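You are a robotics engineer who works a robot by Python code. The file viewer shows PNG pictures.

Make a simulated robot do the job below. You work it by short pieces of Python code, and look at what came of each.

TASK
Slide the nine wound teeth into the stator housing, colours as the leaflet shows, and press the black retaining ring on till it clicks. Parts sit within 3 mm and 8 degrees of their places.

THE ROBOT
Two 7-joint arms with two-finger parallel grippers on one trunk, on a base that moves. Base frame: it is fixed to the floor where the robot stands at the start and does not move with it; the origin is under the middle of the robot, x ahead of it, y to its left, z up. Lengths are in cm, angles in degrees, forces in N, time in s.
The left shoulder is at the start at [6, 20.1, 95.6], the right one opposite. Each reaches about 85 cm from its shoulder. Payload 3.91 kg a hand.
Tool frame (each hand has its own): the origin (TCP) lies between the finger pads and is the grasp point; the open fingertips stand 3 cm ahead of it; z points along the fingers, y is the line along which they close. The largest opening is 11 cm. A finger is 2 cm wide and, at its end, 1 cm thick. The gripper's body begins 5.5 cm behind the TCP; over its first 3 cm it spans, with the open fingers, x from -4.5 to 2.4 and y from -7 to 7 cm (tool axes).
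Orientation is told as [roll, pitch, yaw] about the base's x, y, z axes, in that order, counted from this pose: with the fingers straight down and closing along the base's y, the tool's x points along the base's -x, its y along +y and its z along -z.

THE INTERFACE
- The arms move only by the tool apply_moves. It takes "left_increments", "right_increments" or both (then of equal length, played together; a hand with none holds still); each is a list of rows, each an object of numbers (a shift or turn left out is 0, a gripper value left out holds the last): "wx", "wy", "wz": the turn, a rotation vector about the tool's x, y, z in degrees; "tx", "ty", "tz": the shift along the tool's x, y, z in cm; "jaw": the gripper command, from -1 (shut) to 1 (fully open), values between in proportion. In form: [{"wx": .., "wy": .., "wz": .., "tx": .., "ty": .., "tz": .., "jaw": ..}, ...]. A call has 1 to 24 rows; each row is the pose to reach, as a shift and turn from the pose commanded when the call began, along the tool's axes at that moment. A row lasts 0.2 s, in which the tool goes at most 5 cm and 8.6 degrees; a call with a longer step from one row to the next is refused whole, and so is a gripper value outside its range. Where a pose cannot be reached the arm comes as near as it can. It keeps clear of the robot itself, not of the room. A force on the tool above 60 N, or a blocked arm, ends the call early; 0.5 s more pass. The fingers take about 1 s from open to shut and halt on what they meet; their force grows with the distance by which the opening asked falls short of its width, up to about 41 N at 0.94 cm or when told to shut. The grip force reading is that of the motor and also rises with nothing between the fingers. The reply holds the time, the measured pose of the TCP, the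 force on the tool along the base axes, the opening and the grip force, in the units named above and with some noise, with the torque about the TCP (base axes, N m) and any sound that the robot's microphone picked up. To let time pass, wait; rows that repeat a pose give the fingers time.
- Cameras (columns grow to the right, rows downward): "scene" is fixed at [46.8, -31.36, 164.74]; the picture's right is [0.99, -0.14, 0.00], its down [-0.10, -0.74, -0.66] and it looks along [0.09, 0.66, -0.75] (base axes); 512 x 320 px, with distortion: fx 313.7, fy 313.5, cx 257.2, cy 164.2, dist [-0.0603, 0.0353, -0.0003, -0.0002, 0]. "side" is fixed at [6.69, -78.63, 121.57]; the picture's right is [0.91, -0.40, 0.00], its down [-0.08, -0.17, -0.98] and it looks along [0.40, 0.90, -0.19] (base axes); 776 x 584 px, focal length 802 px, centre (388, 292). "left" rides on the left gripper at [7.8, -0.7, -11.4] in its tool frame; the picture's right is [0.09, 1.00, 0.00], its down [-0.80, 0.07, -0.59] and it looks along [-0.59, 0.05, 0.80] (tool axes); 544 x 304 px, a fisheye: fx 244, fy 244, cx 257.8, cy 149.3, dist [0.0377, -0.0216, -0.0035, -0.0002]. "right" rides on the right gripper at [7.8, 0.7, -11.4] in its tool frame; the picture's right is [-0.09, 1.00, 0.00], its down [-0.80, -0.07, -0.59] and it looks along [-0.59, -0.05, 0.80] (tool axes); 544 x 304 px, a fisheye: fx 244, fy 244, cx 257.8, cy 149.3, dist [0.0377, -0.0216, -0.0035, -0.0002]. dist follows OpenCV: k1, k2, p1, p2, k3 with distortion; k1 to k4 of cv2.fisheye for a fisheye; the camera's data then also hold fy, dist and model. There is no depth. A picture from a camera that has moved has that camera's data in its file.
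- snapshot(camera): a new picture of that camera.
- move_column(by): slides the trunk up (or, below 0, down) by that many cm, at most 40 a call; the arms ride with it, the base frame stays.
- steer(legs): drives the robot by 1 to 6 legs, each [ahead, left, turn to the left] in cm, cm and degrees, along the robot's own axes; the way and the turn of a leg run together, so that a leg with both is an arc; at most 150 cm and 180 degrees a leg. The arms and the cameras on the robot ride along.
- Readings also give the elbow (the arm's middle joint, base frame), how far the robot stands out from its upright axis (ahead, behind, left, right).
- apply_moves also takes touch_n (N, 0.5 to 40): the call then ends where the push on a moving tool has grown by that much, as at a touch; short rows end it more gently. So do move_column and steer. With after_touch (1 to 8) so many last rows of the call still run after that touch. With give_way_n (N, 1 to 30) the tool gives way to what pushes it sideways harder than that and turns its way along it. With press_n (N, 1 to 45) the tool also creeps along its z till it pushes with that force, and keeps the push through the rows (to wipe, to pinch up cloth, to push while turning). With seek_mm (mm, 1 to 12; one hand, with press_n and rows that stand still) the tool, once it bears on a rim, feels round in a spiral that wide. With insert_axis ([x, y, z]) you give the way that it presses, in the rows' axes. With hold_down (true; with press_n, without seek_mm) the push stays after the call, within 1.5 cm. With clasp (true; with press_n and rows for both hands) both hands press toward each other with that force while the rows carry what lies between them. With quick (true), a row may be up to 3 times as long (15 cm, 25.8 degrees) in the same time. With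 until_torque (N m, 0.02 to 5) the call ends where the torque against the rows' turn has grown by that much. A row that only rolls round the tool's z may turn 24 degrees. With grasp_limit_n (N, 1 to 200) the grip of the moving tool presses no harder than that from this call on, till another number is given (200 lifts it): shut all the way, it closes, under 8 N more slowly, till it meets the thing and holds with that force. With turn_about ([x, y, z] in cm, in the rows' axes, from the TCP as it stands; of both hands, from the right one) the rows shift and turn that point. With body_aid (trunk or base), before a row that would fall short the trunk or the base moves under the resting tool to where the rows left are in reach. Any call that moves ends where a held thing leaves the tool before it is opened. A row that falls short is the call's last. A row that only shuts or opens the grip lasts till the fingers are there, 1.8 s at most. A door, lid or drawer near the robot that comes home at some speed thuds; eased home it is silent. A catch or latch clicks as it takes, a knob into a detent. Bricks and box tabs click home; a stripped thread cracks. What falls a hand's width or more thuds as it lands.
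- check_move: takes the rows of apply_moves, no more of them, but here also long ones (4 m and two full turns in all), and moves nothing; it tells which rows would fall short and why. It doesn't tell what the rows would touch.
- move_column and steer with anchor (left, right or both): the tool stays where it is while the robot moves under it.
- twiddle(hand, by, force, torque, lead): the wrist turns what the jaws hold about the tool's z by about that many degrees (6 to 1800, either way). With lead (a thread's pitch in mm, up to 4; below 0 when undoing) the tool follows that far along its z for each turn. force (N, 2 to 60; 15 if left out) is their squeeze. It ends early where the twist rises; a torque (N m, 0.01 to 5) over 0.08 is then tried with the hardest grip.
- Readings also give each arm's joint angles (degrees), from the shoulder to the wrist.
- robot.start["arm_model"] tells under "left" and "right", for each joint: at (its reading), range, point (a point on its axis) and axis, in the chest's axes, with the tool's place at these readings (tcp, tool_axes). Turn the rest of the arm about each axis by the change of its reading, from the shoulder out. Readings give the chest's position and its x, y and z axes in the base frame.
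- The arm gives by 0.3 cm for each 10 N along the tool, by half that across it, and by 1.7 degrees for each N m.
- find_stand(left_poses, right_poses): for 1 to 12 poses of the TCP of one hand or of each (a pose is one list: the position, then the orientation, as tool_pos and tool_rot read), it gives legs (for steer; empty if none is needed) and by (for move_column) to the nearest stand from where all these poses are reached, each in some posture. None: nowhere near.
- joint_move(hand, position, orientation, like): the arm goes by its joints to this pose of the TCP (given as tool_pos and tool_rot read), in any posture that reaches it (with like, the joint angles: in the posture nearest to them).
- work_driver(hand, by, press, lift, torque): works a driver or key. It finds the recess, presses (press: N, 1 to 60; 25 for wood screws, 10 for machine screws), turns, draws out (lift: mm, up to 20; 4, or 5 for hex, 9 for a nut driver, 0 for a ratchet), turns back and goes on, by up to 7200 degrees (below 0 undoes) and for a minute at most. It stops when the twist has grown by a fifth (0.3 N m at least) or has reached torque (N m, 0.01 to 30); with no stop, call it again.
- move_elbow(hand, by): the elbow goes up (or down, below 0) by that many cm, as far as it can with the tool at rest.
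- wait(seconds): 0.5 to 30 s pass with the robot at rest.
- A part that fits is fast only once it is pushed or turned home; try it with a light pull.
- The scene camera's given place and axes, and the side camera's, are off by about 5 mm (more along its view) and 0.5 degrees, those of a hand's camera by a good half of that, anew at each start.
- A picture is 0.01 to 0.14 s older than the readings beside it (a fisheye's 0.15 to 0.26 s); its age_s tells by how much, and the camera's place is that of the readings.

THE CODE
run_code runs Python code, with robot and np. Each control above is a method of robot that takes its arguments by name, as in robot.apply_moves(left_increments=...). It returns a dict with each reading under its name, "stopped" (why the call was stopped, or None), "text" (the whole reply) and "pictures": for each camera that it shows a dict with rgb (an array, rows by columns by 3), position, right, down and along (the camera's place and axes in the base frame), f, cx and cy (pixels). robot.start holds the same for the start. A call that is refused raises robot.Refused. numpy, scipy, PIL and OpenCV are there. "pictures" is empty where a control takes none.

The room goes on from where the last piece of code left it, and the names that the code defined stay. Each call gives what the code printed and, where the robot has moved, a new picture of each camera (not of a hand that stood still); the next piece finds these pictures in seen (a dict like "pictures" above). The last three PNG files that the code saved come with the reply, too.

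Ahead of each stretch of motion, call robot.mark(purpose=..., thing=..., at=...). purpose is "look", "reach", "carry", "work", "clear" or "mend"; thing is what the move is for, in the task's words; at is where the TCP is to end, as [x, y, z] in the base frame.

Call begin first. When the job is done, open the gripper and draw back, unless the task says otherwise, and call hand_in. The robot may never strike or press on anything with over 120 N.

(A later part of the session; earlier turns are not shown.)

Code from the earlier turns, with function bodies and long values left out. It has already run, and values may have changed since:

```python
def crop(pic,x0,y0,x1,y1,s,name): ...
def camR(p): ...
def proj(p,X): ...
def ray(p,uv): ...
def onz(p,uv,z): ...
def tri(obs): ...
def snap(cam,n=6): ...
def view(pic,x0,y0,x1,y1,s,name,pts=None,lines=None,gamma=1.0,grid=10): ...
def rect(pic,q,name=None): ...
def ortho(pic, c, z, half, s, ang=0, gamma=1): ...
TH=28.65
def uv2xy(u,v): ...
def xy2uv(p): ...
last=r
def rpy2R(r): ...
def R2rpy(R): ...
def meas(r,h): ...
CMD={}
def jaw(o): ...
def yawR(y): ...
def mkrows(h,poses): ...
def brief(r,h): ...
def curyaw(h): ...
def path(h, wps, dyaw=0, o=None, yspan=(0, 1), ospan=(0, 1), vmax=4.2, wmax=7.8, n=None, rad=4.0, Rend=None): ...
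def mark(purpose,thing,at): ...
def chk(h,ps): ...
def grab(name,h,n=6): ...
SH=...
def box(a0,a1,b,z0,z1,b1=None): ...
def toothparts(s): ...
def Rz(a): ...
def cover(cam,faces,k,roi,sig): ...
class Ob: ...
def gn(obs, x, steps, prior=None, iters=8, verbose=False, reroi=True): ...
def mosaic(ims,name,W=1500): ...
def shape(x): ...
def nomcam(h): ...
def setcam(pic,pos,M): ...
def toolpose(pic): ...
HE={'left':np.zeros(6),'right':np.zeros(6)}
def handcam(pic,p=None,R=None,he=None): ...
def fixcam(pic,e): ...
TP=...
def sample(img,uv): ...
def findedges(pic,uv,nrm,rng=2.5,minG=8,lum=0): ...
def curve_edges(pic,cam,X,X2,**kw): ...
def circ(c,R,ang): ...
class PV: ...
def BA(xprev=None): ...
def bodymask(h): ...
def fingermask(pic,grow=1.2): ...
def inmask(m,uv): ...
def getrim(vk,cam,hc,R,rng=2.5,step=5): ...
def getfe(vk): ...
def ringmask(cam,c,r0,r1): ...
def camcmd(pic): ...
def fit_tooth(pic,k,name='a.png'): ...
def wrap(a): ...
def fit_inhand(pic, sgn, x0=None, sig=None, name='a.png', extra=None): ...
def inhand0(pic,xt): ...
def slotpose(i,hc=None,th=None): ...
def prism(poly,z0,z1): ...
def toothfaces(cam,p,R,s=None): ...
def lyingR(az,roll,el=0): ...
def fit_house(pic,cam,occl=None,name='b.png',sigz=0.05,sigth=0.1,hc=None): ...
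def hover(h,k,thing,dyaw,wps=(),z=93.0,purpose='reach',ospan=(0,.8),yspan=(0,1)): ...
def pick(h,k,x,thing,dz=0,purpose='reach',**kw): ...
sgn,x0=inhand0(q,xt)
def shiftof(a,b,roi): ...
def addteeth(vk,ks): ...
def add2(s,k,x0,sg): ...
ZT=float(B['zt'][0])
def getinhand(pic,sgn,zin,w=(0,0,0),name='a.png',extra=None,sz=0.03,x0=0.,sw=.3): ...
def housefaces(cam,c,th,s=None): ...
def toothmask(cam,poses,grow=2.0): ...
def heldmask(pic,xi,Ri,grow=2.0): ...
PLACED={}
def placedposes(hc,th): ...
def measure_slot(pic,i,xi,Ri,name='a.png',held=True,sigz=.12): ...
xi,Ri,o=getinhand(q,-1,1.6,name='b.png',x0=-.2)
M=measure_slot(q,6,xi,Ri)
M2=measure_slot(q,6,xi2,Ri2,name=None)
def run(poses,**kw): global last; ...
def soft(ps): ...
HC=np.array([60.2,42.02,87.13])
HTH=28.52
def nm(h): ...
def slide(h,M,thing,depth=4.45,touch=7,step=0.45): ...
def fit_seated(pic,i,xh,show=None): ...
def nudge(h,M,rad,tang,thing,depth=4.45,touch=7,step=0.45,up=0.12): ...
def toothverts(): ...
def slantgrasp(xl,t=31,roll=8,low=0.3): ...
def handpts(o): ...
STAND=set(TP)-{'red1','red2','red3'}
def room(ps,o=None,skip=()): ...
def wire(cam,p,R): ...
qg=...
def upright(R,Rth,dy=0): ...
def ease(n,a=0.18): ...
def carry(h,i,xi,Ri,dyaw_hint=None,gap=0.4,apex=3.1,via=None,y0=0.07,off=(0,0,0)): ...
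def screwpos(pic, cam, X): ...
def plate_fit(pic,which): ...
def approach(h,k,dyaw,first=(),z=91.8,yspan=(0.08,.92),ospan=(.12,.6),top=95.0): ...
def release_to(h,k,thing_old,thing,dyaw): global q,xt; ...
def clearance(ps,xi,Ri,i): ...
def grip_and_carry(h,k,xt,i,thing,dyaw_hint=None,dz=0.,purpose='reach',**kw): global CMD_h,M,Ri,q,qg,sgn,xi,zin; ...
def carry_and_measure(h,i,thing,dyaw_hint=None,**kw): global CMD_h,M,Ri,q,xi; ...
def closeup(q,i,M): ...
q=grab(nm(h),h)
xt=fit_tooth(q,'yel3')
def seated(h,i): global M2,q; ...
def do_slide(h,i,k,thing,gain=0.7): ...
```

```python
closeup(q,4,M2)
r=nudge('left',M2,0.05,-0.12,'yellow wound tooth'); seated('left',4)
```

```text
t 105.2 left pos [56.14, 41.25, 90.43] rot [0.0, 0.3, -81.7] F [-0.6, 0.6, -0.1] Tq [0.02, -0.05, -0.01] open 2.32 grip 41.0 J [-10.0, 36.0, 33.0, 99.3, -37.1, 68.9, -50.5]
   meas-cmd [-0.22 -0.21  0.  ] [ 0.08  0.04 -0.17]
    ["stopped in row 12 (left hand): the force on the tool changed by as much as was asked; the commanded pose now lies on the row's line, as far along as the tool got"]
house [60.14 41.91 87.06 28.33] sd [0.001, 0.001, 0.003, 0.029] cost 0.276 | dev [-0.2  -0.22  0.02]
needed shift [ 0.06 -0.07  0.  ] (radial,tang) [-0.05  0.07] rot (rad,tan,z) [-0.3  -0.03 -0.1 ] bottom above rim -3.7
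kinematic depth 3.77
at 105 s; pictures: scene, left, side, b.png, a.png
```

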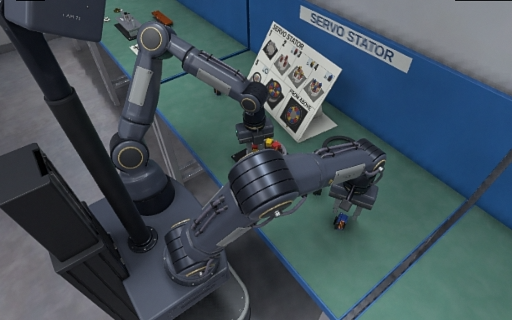

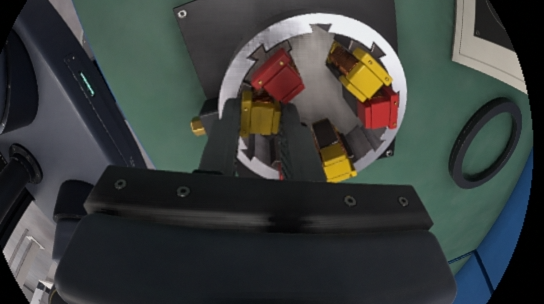

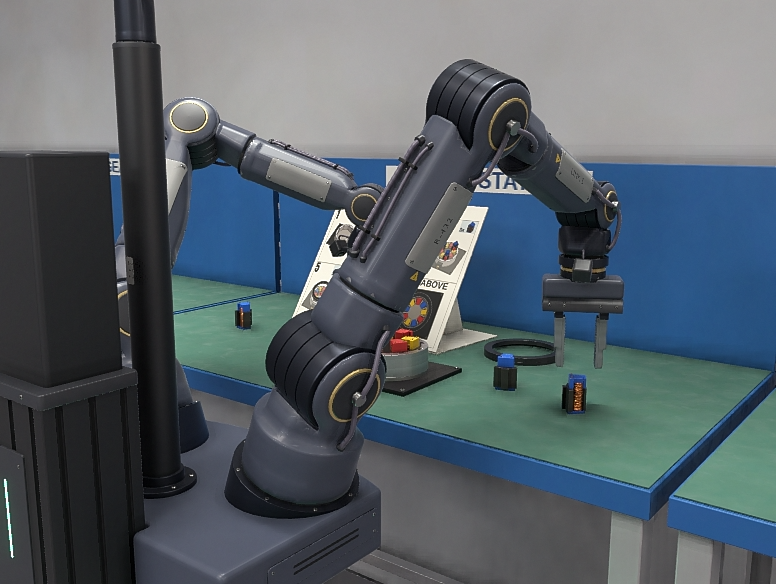

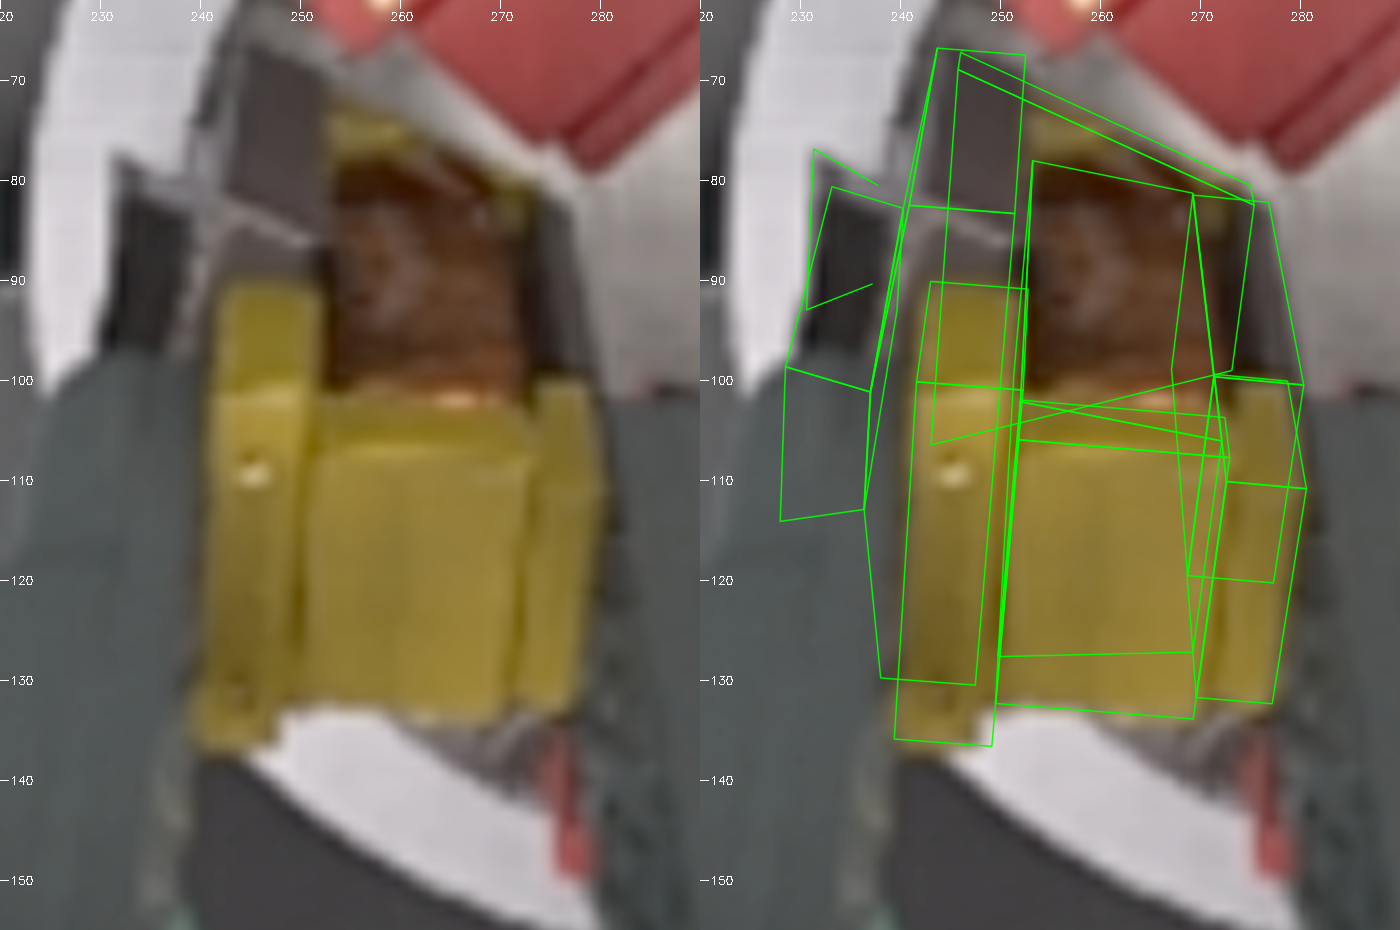

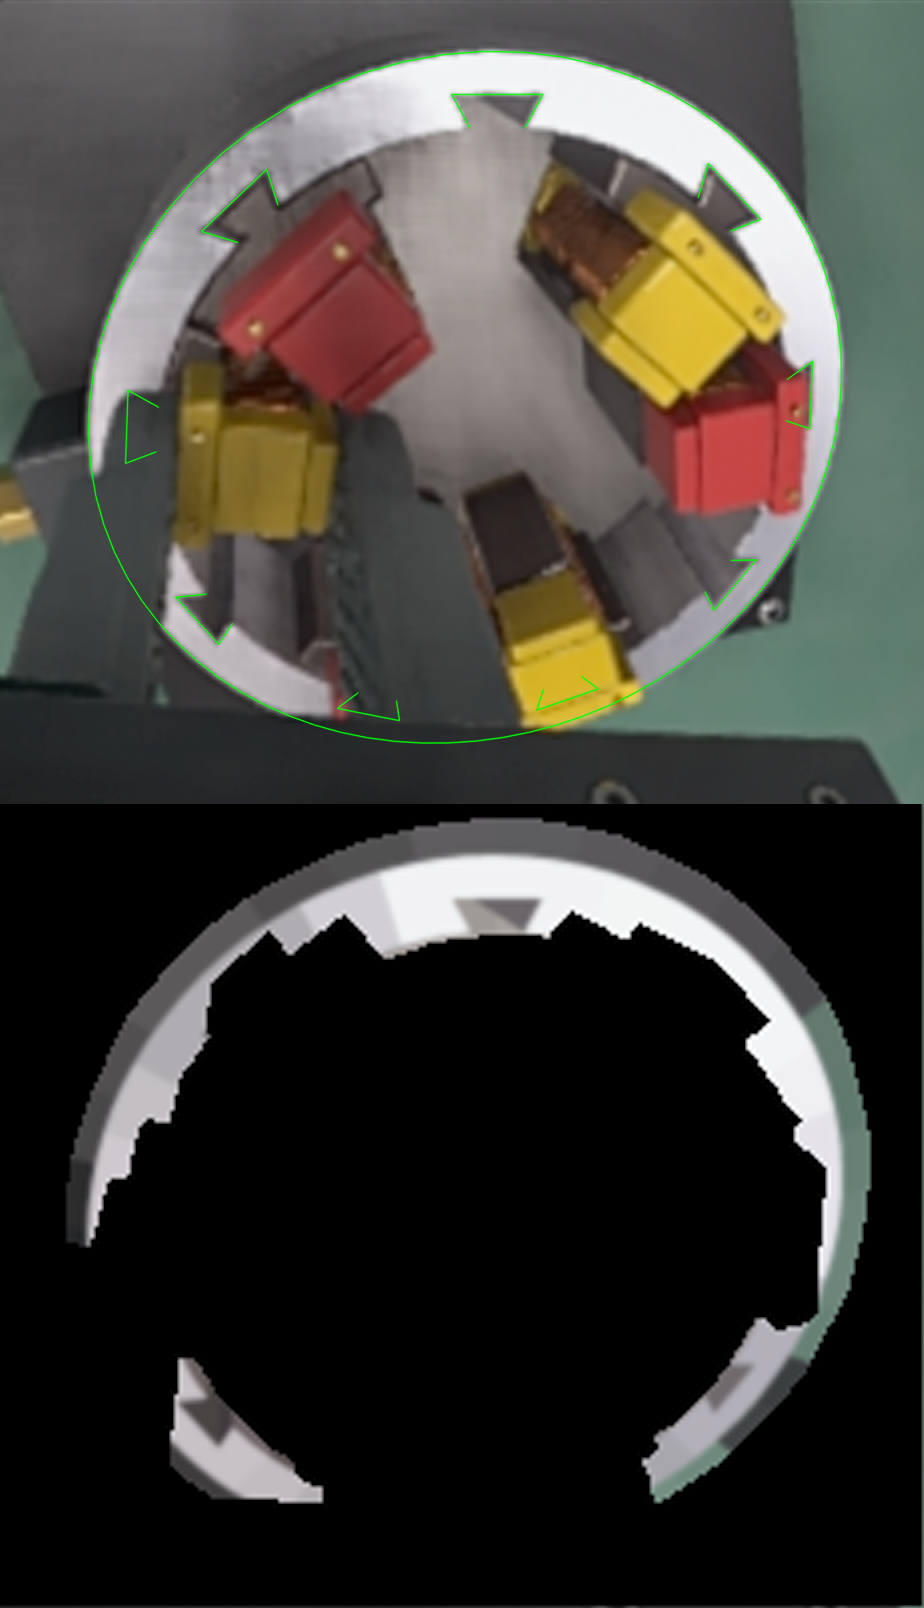

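```python
PLACED[4]='yel2'; CMD['left']['o']=3.3; HE['left']=HE['left']+np.array([0.054,-0.005,-0.1,0,0,0])
def settle():
    global last
    last=robot.wait(seconds=0.5)
def release_to(h,k,thing_old,thing,dyaw):
    global q,xt
    c=CMD[h]; p0=c['p'].copy()
    ps,tgt=approach(h,k,dyaw,first=[np.r_[p0[:2],95.0]]); ps=[(p,R,3.3 if (o is None or p[2]<92.5 and j<5) else max(o,3.3)) for j,(p,R,o) in enumerate(ps)][:-1]
    print(len(ps),chk(h,ps[:24]),room(ps[3:],4.4,skip=(k,)))
    if len(ps)>24: print('too long'); return
    mark('clear',thing_old,p0+[0,0,4]); r=run({h:[(p0,c['R'],3.3)]})
    if r[h+'_opening']<2.9: print('not open'); return
    mark('reach',thing,tgt); r=run({h:ps}); settle(); q=grab(nm(h),h); xt=fit_tooth(q,k)
release_to('left','blue3','yellow wound tooth','blue wound tooth',wrap(TP['blue3'][2]-90-curyaw('left')))
```

```text
16 every row is in reach {'house': 3.7}
t 106.0 left pos [56.12, 41.37, 90.6] rot [-0.1, 0.3, -81.7] F [0.0, -0.1, 0.3] Tq [0.03, 0.01, -0.01] open 3.34 grip 0.1 J [-9.9, 35.9, 33.1, 99.4, -37.0, 68.9, -50.5]
   meas-cmd [-0.24 -0.09  0.17] [ 0.06  0.14 -0.17]
    {'left_mean force': [0.34, 0.13, -0.2], 'right_mean force': [-0.21, -0.16, -0.21]}
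t 109.5 left pos [45.95, 85.18, 91.88] rot [0.1, 0.1, 4.1] F [0.7, 0.0, 0.4] Tq [-0.01, 0.03, -0.02] open 4.44 grip 0.1 J [25.9, 33.4, 9.6, 64.1, -25.1, 77.4, -38.2]
   meas-cmd [-0.12  0.04  0.04] [ 0.09  0.11 -0.25]
tooth blue3 [46.11 84.99 87.32 92.89] prior [46.07 85.14 94.35] cost 0.427 tool meas-cmd [-0.05  0.01  0.01]
at 110 s; pictures: scene, left, side, a.png
```

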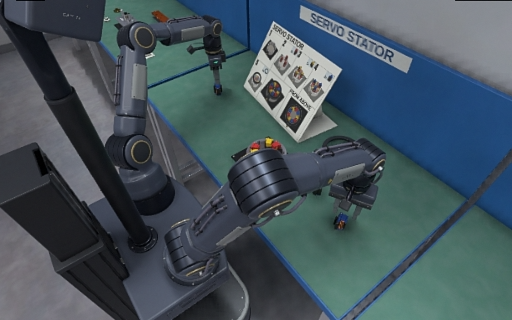

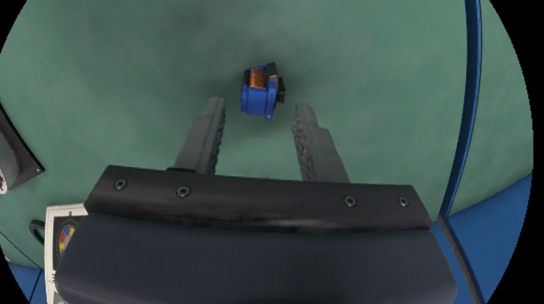

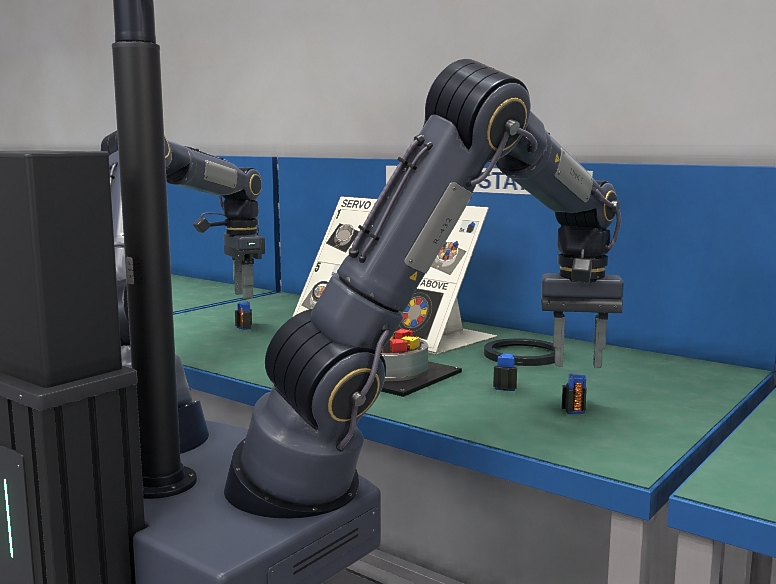

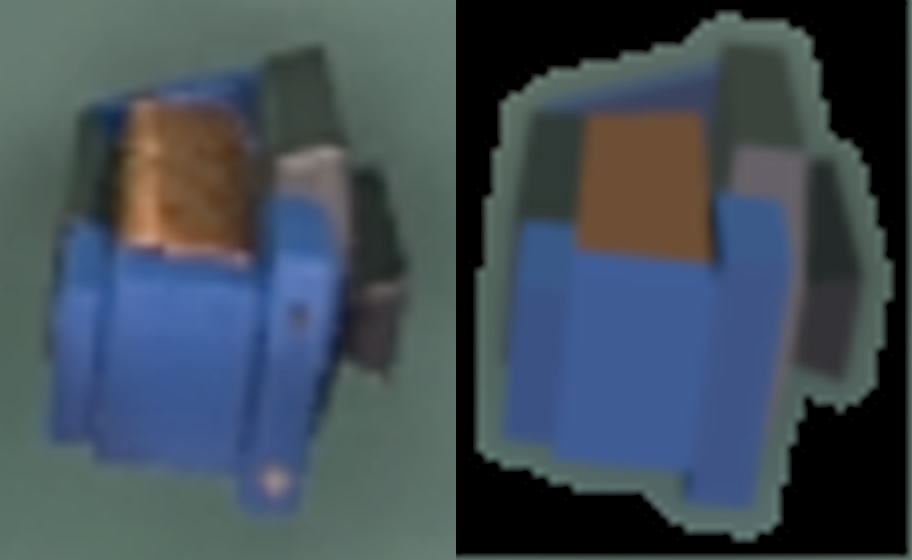

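```python
def carry(h,i,xi,Ri,dyaw_hint=None,gap=0.35,apex=3.0,via=None,y0=0.07,off=(0,0,0)):
    ps_,Rs=slotpose(i); top=ps_+[0,0,gap+SH['H']]; Rt=Rs@Ri.T; yaw=R2rpy(Rt)[2]; Rt=yawR(yaw)
    tgt=top-Rt@xi[:3]+np.array(off); dy=wrap(yaw-curyaw(h))
    if dyaw_hint is not None: dy+=360*round((dyaw_hint-dy)/360)
    p0=CMD[h]['p']; zt=tgt[2]+apex; d=tgt-p0; d[2]=0; u=d/np.linalg.norm(d)
    w1=np.r_[p0[:2]+u[:2]*0.5,zt+.3]; w2=np.r_[tgt[:2]-u[:2]*1.5,zt+.2]; t1=np.r_[tgt[:2],zt-.4]
    ps=path(h,[w1]+(via or [])+[w2,t1],dyaw=dy,yspan=(y0,1),rad=4.5,vmax=4.2,wmax=8.5)
    ps+=[(tgt+[0,0,z],Rt,0) for z in(1.9,1.0,0.3,0)]
    ps=[(p,R,0.0) for p,R,o in ps]
    print('rows',len(ps),'dyaw',round(dy,1),'target',tgt,chk(h,ps[:24]))
    return ps,tgt
def grip_and_carry(h,k,xt,i,thing,dyaw_hint=None,dz=0.,purpose='reach',**kw):
    global sgn,xi,Ri,M,q,CMD_h,zin,qg
    r=pick(h,k,xt,thing,dz=dz,purpose=purpose); STAND.discard(k)
    if r['stopped'] or not 2.15<r[h+'_opening']<2.5: print('grip not as expected'); return
    qg=q=grab(nm(h),h); sgn,x0=inhand0(q,xt); zin=0.7*toolpose(q)[0][2]+0.3*CMD[h]['p'][2]-ZT
    xi,Ri,o=getinhand(q,sgn,zin,w=x0[3:],name='c.png',sz=.02)
    fo=-(Ri.T@xi[:3])[1]; print('fingers off the tooth centre, anticlockwise:',round(fo,2))
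    if abs(xi[1])>.15 or abs(fo)>0.17: print('tooth off centre'); return
    carry_and_measure(h,i,thing,dyaw_hint,**kw)
def carry_and_measure(h,i,thing,dyaw_hint=None,**kw):
    global xi,Ri,M,q,CMD_h
    ps,tgt=carry(h,i,xi,Ri,dyaw_hint,**kw); CMD_h=CMD[h]; cl=clearance(ps,xi,Ri,i); print('clearance',round(cl,2))
    if cl<0.3 or len(ps)>24: print('path too low or long'); return
    mark('carry',thing,tgt); r=run({h:ps})
    if r['stopped']: return
    settle(); print(last[h+'_wrist_force']); q=grab(nm(h),h)
    xj,Rj,o=fit_inhand(q,sgn,xi,sig=[.05,.03,.01,.1,.2,.2],name=None,extra=toothmask(handcam(q),[(a,b) for a,b in placedposes(HC,HTH)],0)*0+1)
    if np.abs(xj[:3]-xi[:3]).max()>0.06: print('in-hand fit differs!')
    M=measure_slot(q,i,xi,Ri); closeup(q,i,M)
grip_and_carry('left','blue3',xt,2,'blue wound tooth',dyaw_hint=15,dz=0,off=(0.13,0.18,0))
```

```text
t 111.7 left pos [46.04, 85.04, 89.17] rot [0.0, 0.2, 2.8] F [-0.1, 1.1, -0.3] Tq [0.02, -0.04, 0.02] open 2.35 grip 41.3 J [26.5, 34.8, 9.4, 66.8, -25.5, 73.5, -38.7]
   meas-cmd [-0.07  0.05  0.21] [-0.01  0.2  -0.09]
inhand [ 0.08 -0.02  1.77 -0.05 -0.15 -0.08] sd [0.01 0.01 0.02 0.15 0.18 0.24] cost 0.481
fingers off the tooth centre, anticlockwise: -0.08
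rows 18 dyaw 15.6 target [59.13 46.02 94.61] every row is in reach
clearance 1.24
t 115.6 left pos [58.97, 45.81, 94.57] rot [0.2, 0.2, 18.1] F [0.5, -0.8, -0.9] Tq [-0.02, -0.02, -0.02] open 2.34 grip 41.4 J [-17.9, 32.8, 16.4, 88.7, -27.0, 73.1, 33.1]
   meas-cmd [-0.16 -0.21 -0.04] [ 0.13  0.25 -0.34]
[0.0, -0.4, -1.0]
inhand [ 0.09 -0.02  1.77  0.03  0.14 -0.36] sd [0.01 0.01 0.01 0.08 0.12 0.14] cost 0.699
house [60.2  41.99 87.09 28.64] sd [0.002, 0.002, 0.005, 0.042] cost 0.328 | dev [-0.09 -0.15 -0.1 ]
needed shift [-0.06 -0.1   0.  ] (radial,tang) [-0.07  0.08] rot (rad,tan,z) [0.02 0.24 0.54] bottom above rim 0.29
at 116 s; pictures: scene, left, side, c.png, a.png, b.png
```

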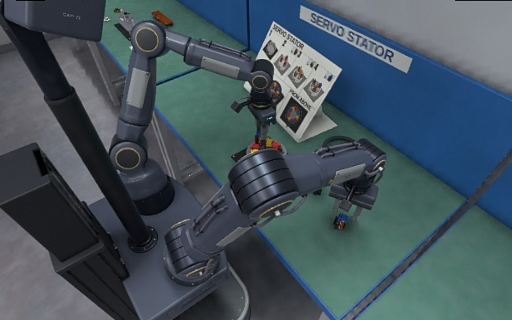

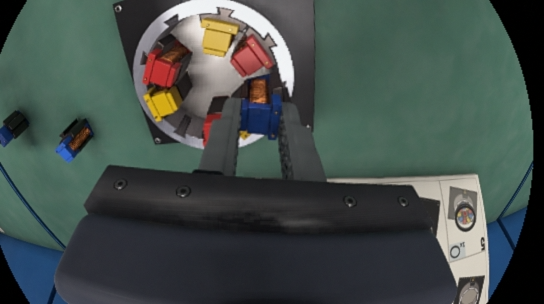

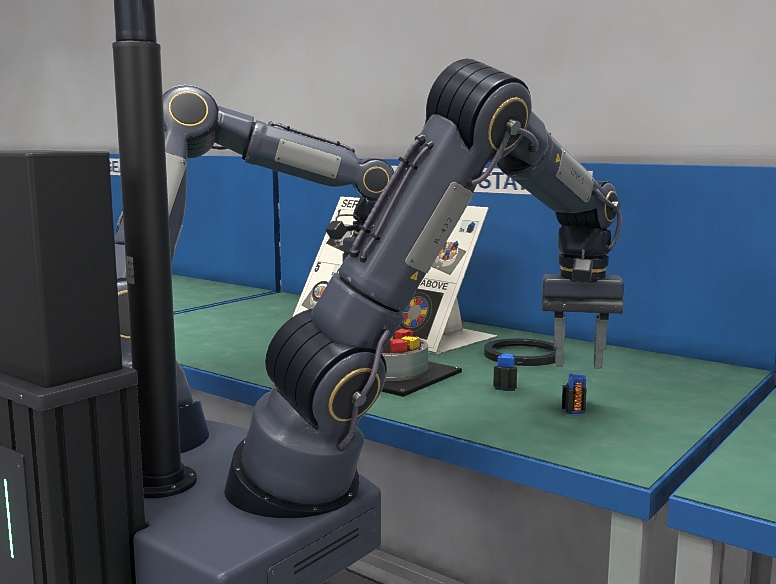

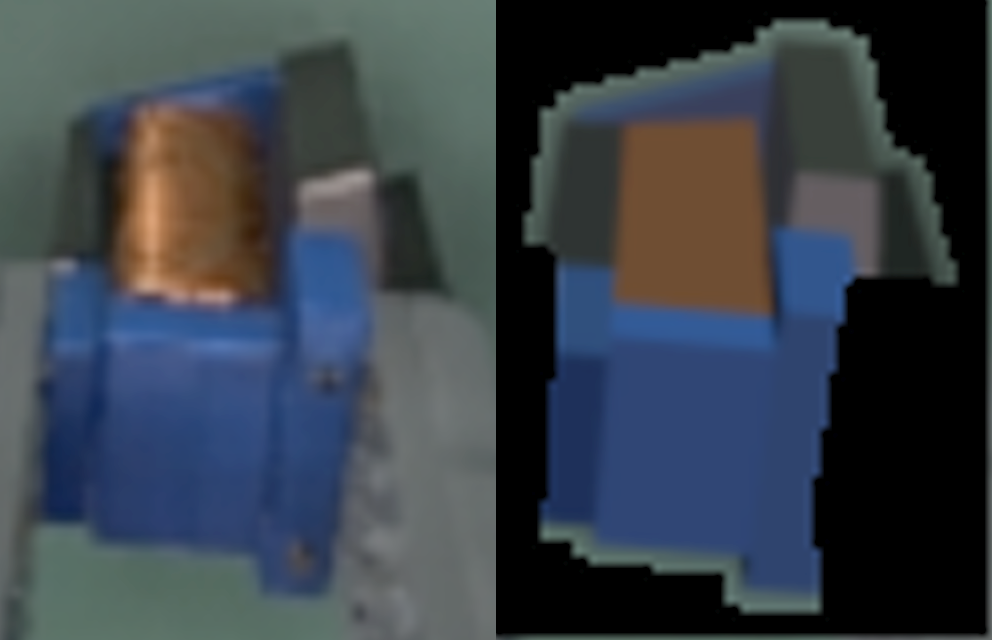

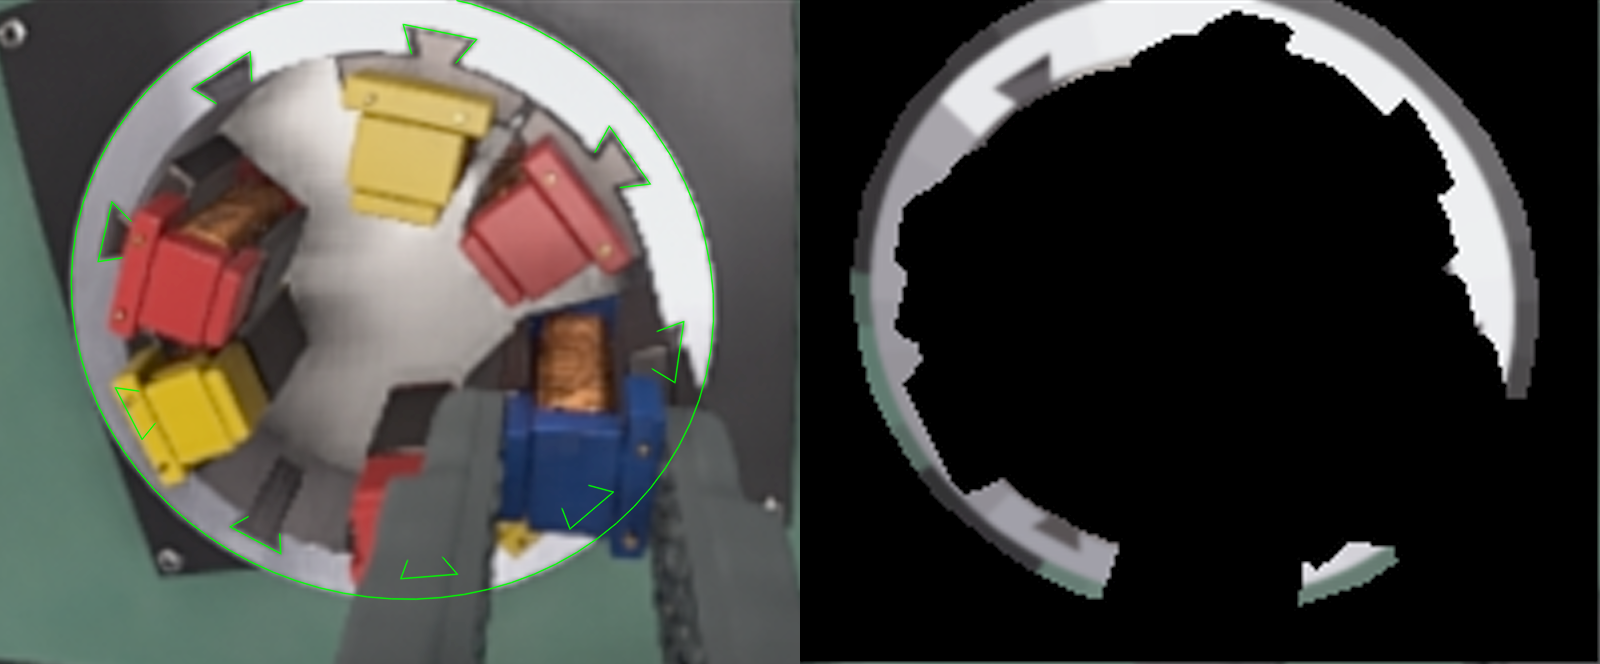

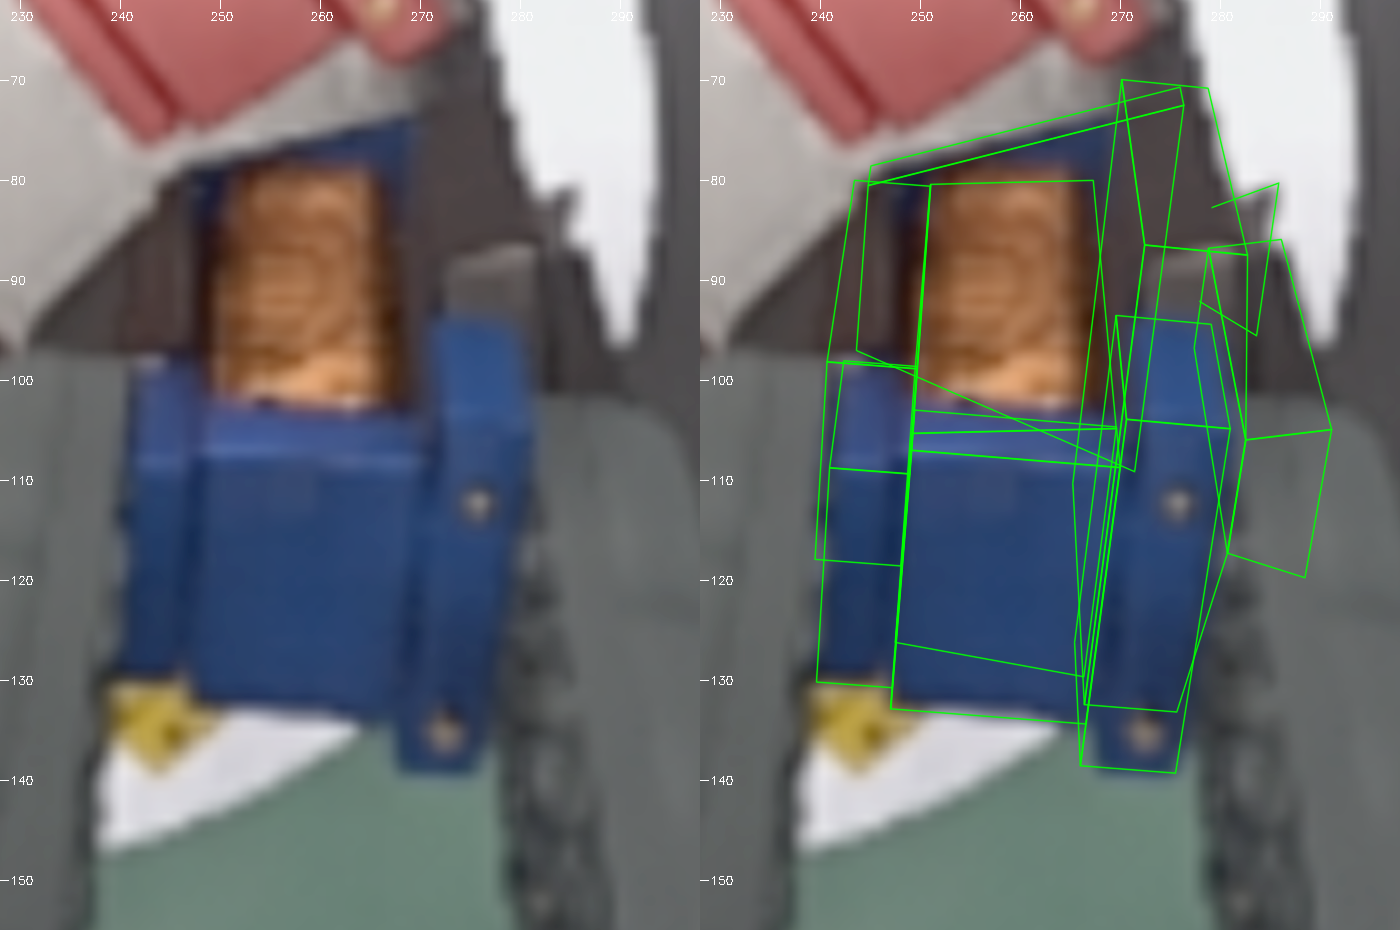

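```python
def do_slide(h,i,k,thing,gain=0.9):
    M['err']=M['err']*gain; M['rot']=M['rot']*.7; M['h']=max(0.25,M['h'])
    r=slide(h,M,thing); seated(h,i)
    ok=r['stopped'] is not None and -M2['h']>3.6
    if ok: PLACED[i]=k; CMD[h]['o']=3.3
    print('SEATED' if ok else 'NOT SEATED'); return ok
if do_slide('left',2,'blue3','blue wound tooth'):
    h='left'; c=CMD[h]; p0=c['p'].copy(); tgt=np.r_[uv2xy(63,40),101.]
    ps=path(h,[np.r_[p0[:2],96.0],tgt],dyaw=TH-curyaw(h),o=7,ospan=(.25,.9),yspan=(.2,1),rad=4); ps=[(p,R,3.3 if o is None else o) for p,R,o in ps]
    mark('clear','blue wound tooth',tgt); r=run({h:[(p0,c['R'],3.3)]})
    if r['left_opening']>2.9: r=run({h:ps})
```

```text
t 119.2 left pos [58.93, 45.8, 90.56] rot [0.0, 0.2, 18.5] F [0.2, -0.6, -0.5] Tq [-0.01, -0.02, 0.04] open 2.34 grip 40.8 J [-17.2, 35.2, 14.9, 92.7, -28.2, 66.5, 34.7]
   meas-cmd [-0.15 -0.16  0.  ] [ 0.1   0.23 -0.32]
    ["stopped in row 12 (left hand): the force on the tool changed by as much as was asked; the commanded pose now lies on the row's line, as far along as the tool got"]
house [60.13 42.01 87.15 28.54] sd [0.001, 0.001, 0.004, 0.038] cost 0.308 | dev [-0.19 -0.12 -0.03]
needed shift [ 0.04 -0.02  0.  ] (radial,tang) [-0.03 -0.03] rot (rad,tan,z) [ 0.05  0.04 -0.05] bottom above rim -3.75
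kinematic depth 3.73
SEATED
t 119.9 left pos [58.88, 45.81, 90.59] rot [0.0, 0.2, 18.5] F [-0.8, 0.1, -0.5] Tq [0.01, -0.01, 0.02] open 3.33 grip 0.1 J [-17.2, 35.1, 14.9, 92.9, -28.2, 66.5, 34.8]
   meas-cmd [-0.2  -0.15  0.03] [ 0.1   0.23 -0.32]
    {'left_mean force': [0.3, 0.1, -0.39], 'right_mean force': [-0.11, 0.32, -0.09]}
t 122.5 left pos [36.27, 65.25, 101.27] rot [0.1, 0.2, 28.4] F [0.7, 0.9, 0.5] Tq [-0.01, -0.03, -0.02] open 6.94 grip 0.0 J [6.1, -4.0, 1.7, 103.4, -20.3, 79.8, -1.1]
   meas-cmd [ 0.16 -0.06  0.27] [-0.01  0.22 -0.25]
at 122 s; pictures: scene, left, side, a.png
```

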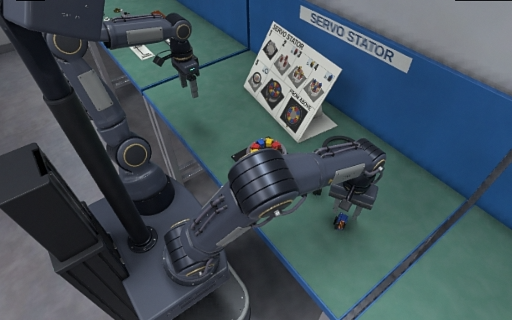

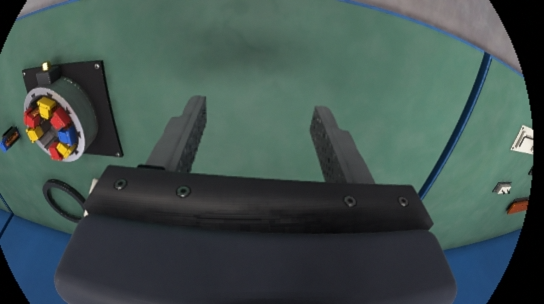

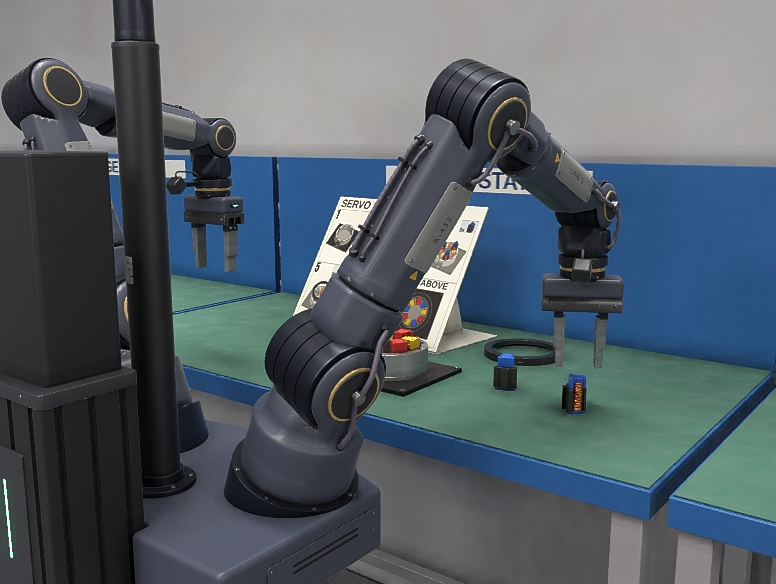

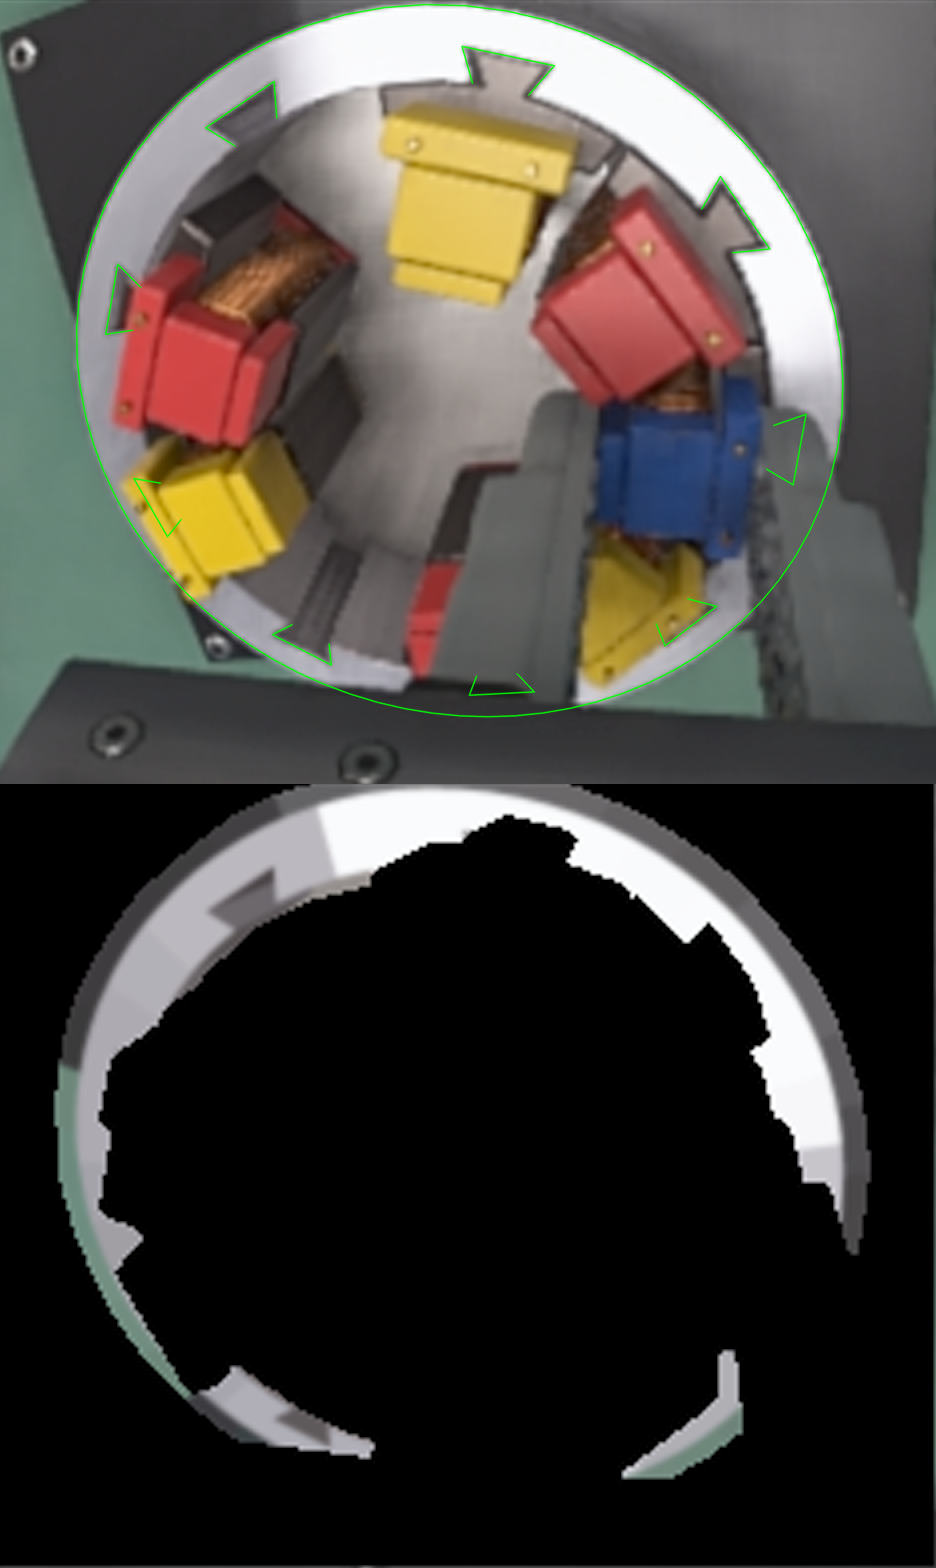

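```python
h='right'; q=grab(nm(h),h); xt=fit_tooth(q,'blue2')
grip_and_carry('right','blue2',xt,5,'blue wound tooth',dyaw_hint=82,dz=-0.05,off=(0.05,0.05,0))
```

```text
tooth blue2 [ 77.86  13.37  87.29 147.36] prior [ 77.85  13.35 146.89] cost 0.268 tool meas-cmd [-0.02 -0.1   0.16]
t 124.1 right pos [77.83, 13.16, 89.1] rot [-0.1, 0.1, 57.3] F [-0.4, -0.3, 0.8] Tq [-0.03, -0.03, -0.02] open 2.34 grip 40.6 J [12.6, 22.1, 1.9, 93.6, -23.2, 62.4, -29.1]
   meas-cmd [-0.03 -0.21  0.19] [-0.14 -0.03 -0.06]
inhand [-0.02 -0.02  1.73  0.06  0.08 -0.05] sd [0.01 0.01 0.02 0.14 0.19 0.21] cost 0.388
fingers off the tooth centre, anticlockwise: 0.02
rows 17 dyaw 81.1 target [57.61 39.05 94.57] every row is in reach
clearance 1.35
t 127.8 right pos [57.42, 38.75, 94.8] rot [-0.2, 0.0, 138.5] F [-0.1, 0.2, -2.1] Tq [0.02, -0.03, -0.02] open 2.34 grip 41.2 J [-16.7, 30.7, 25.7, 95.5, -29.4, 72.5, -56.4]
   meas-cmd [-0.19 -0.3   0.23] [ 0.15 -0.13  0.03]
[0.2, -0.6, -2.0]
inhand [-0.01  0.    1.74  0.03 -0.08  0.1 ] sd [0.01 0.01 0.01 0.08 0.12 0.16] cost 0.488
house [60.11 42.02 87.11 28.58] sd [0.002, 0.002, 0.006, 0.044] cost 0.547 | dev [-0.19 -0.17  0.31]
needed shift [0.03 0.1  0.  ] (radial,tang) [-0.09 -0.04] rot (rad,tan,z) [-0.01 -0.28  0.  ] bottom above rim 0.68
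at 128 s; pictures: scene, right, side, c.png, a.png, b.png
```

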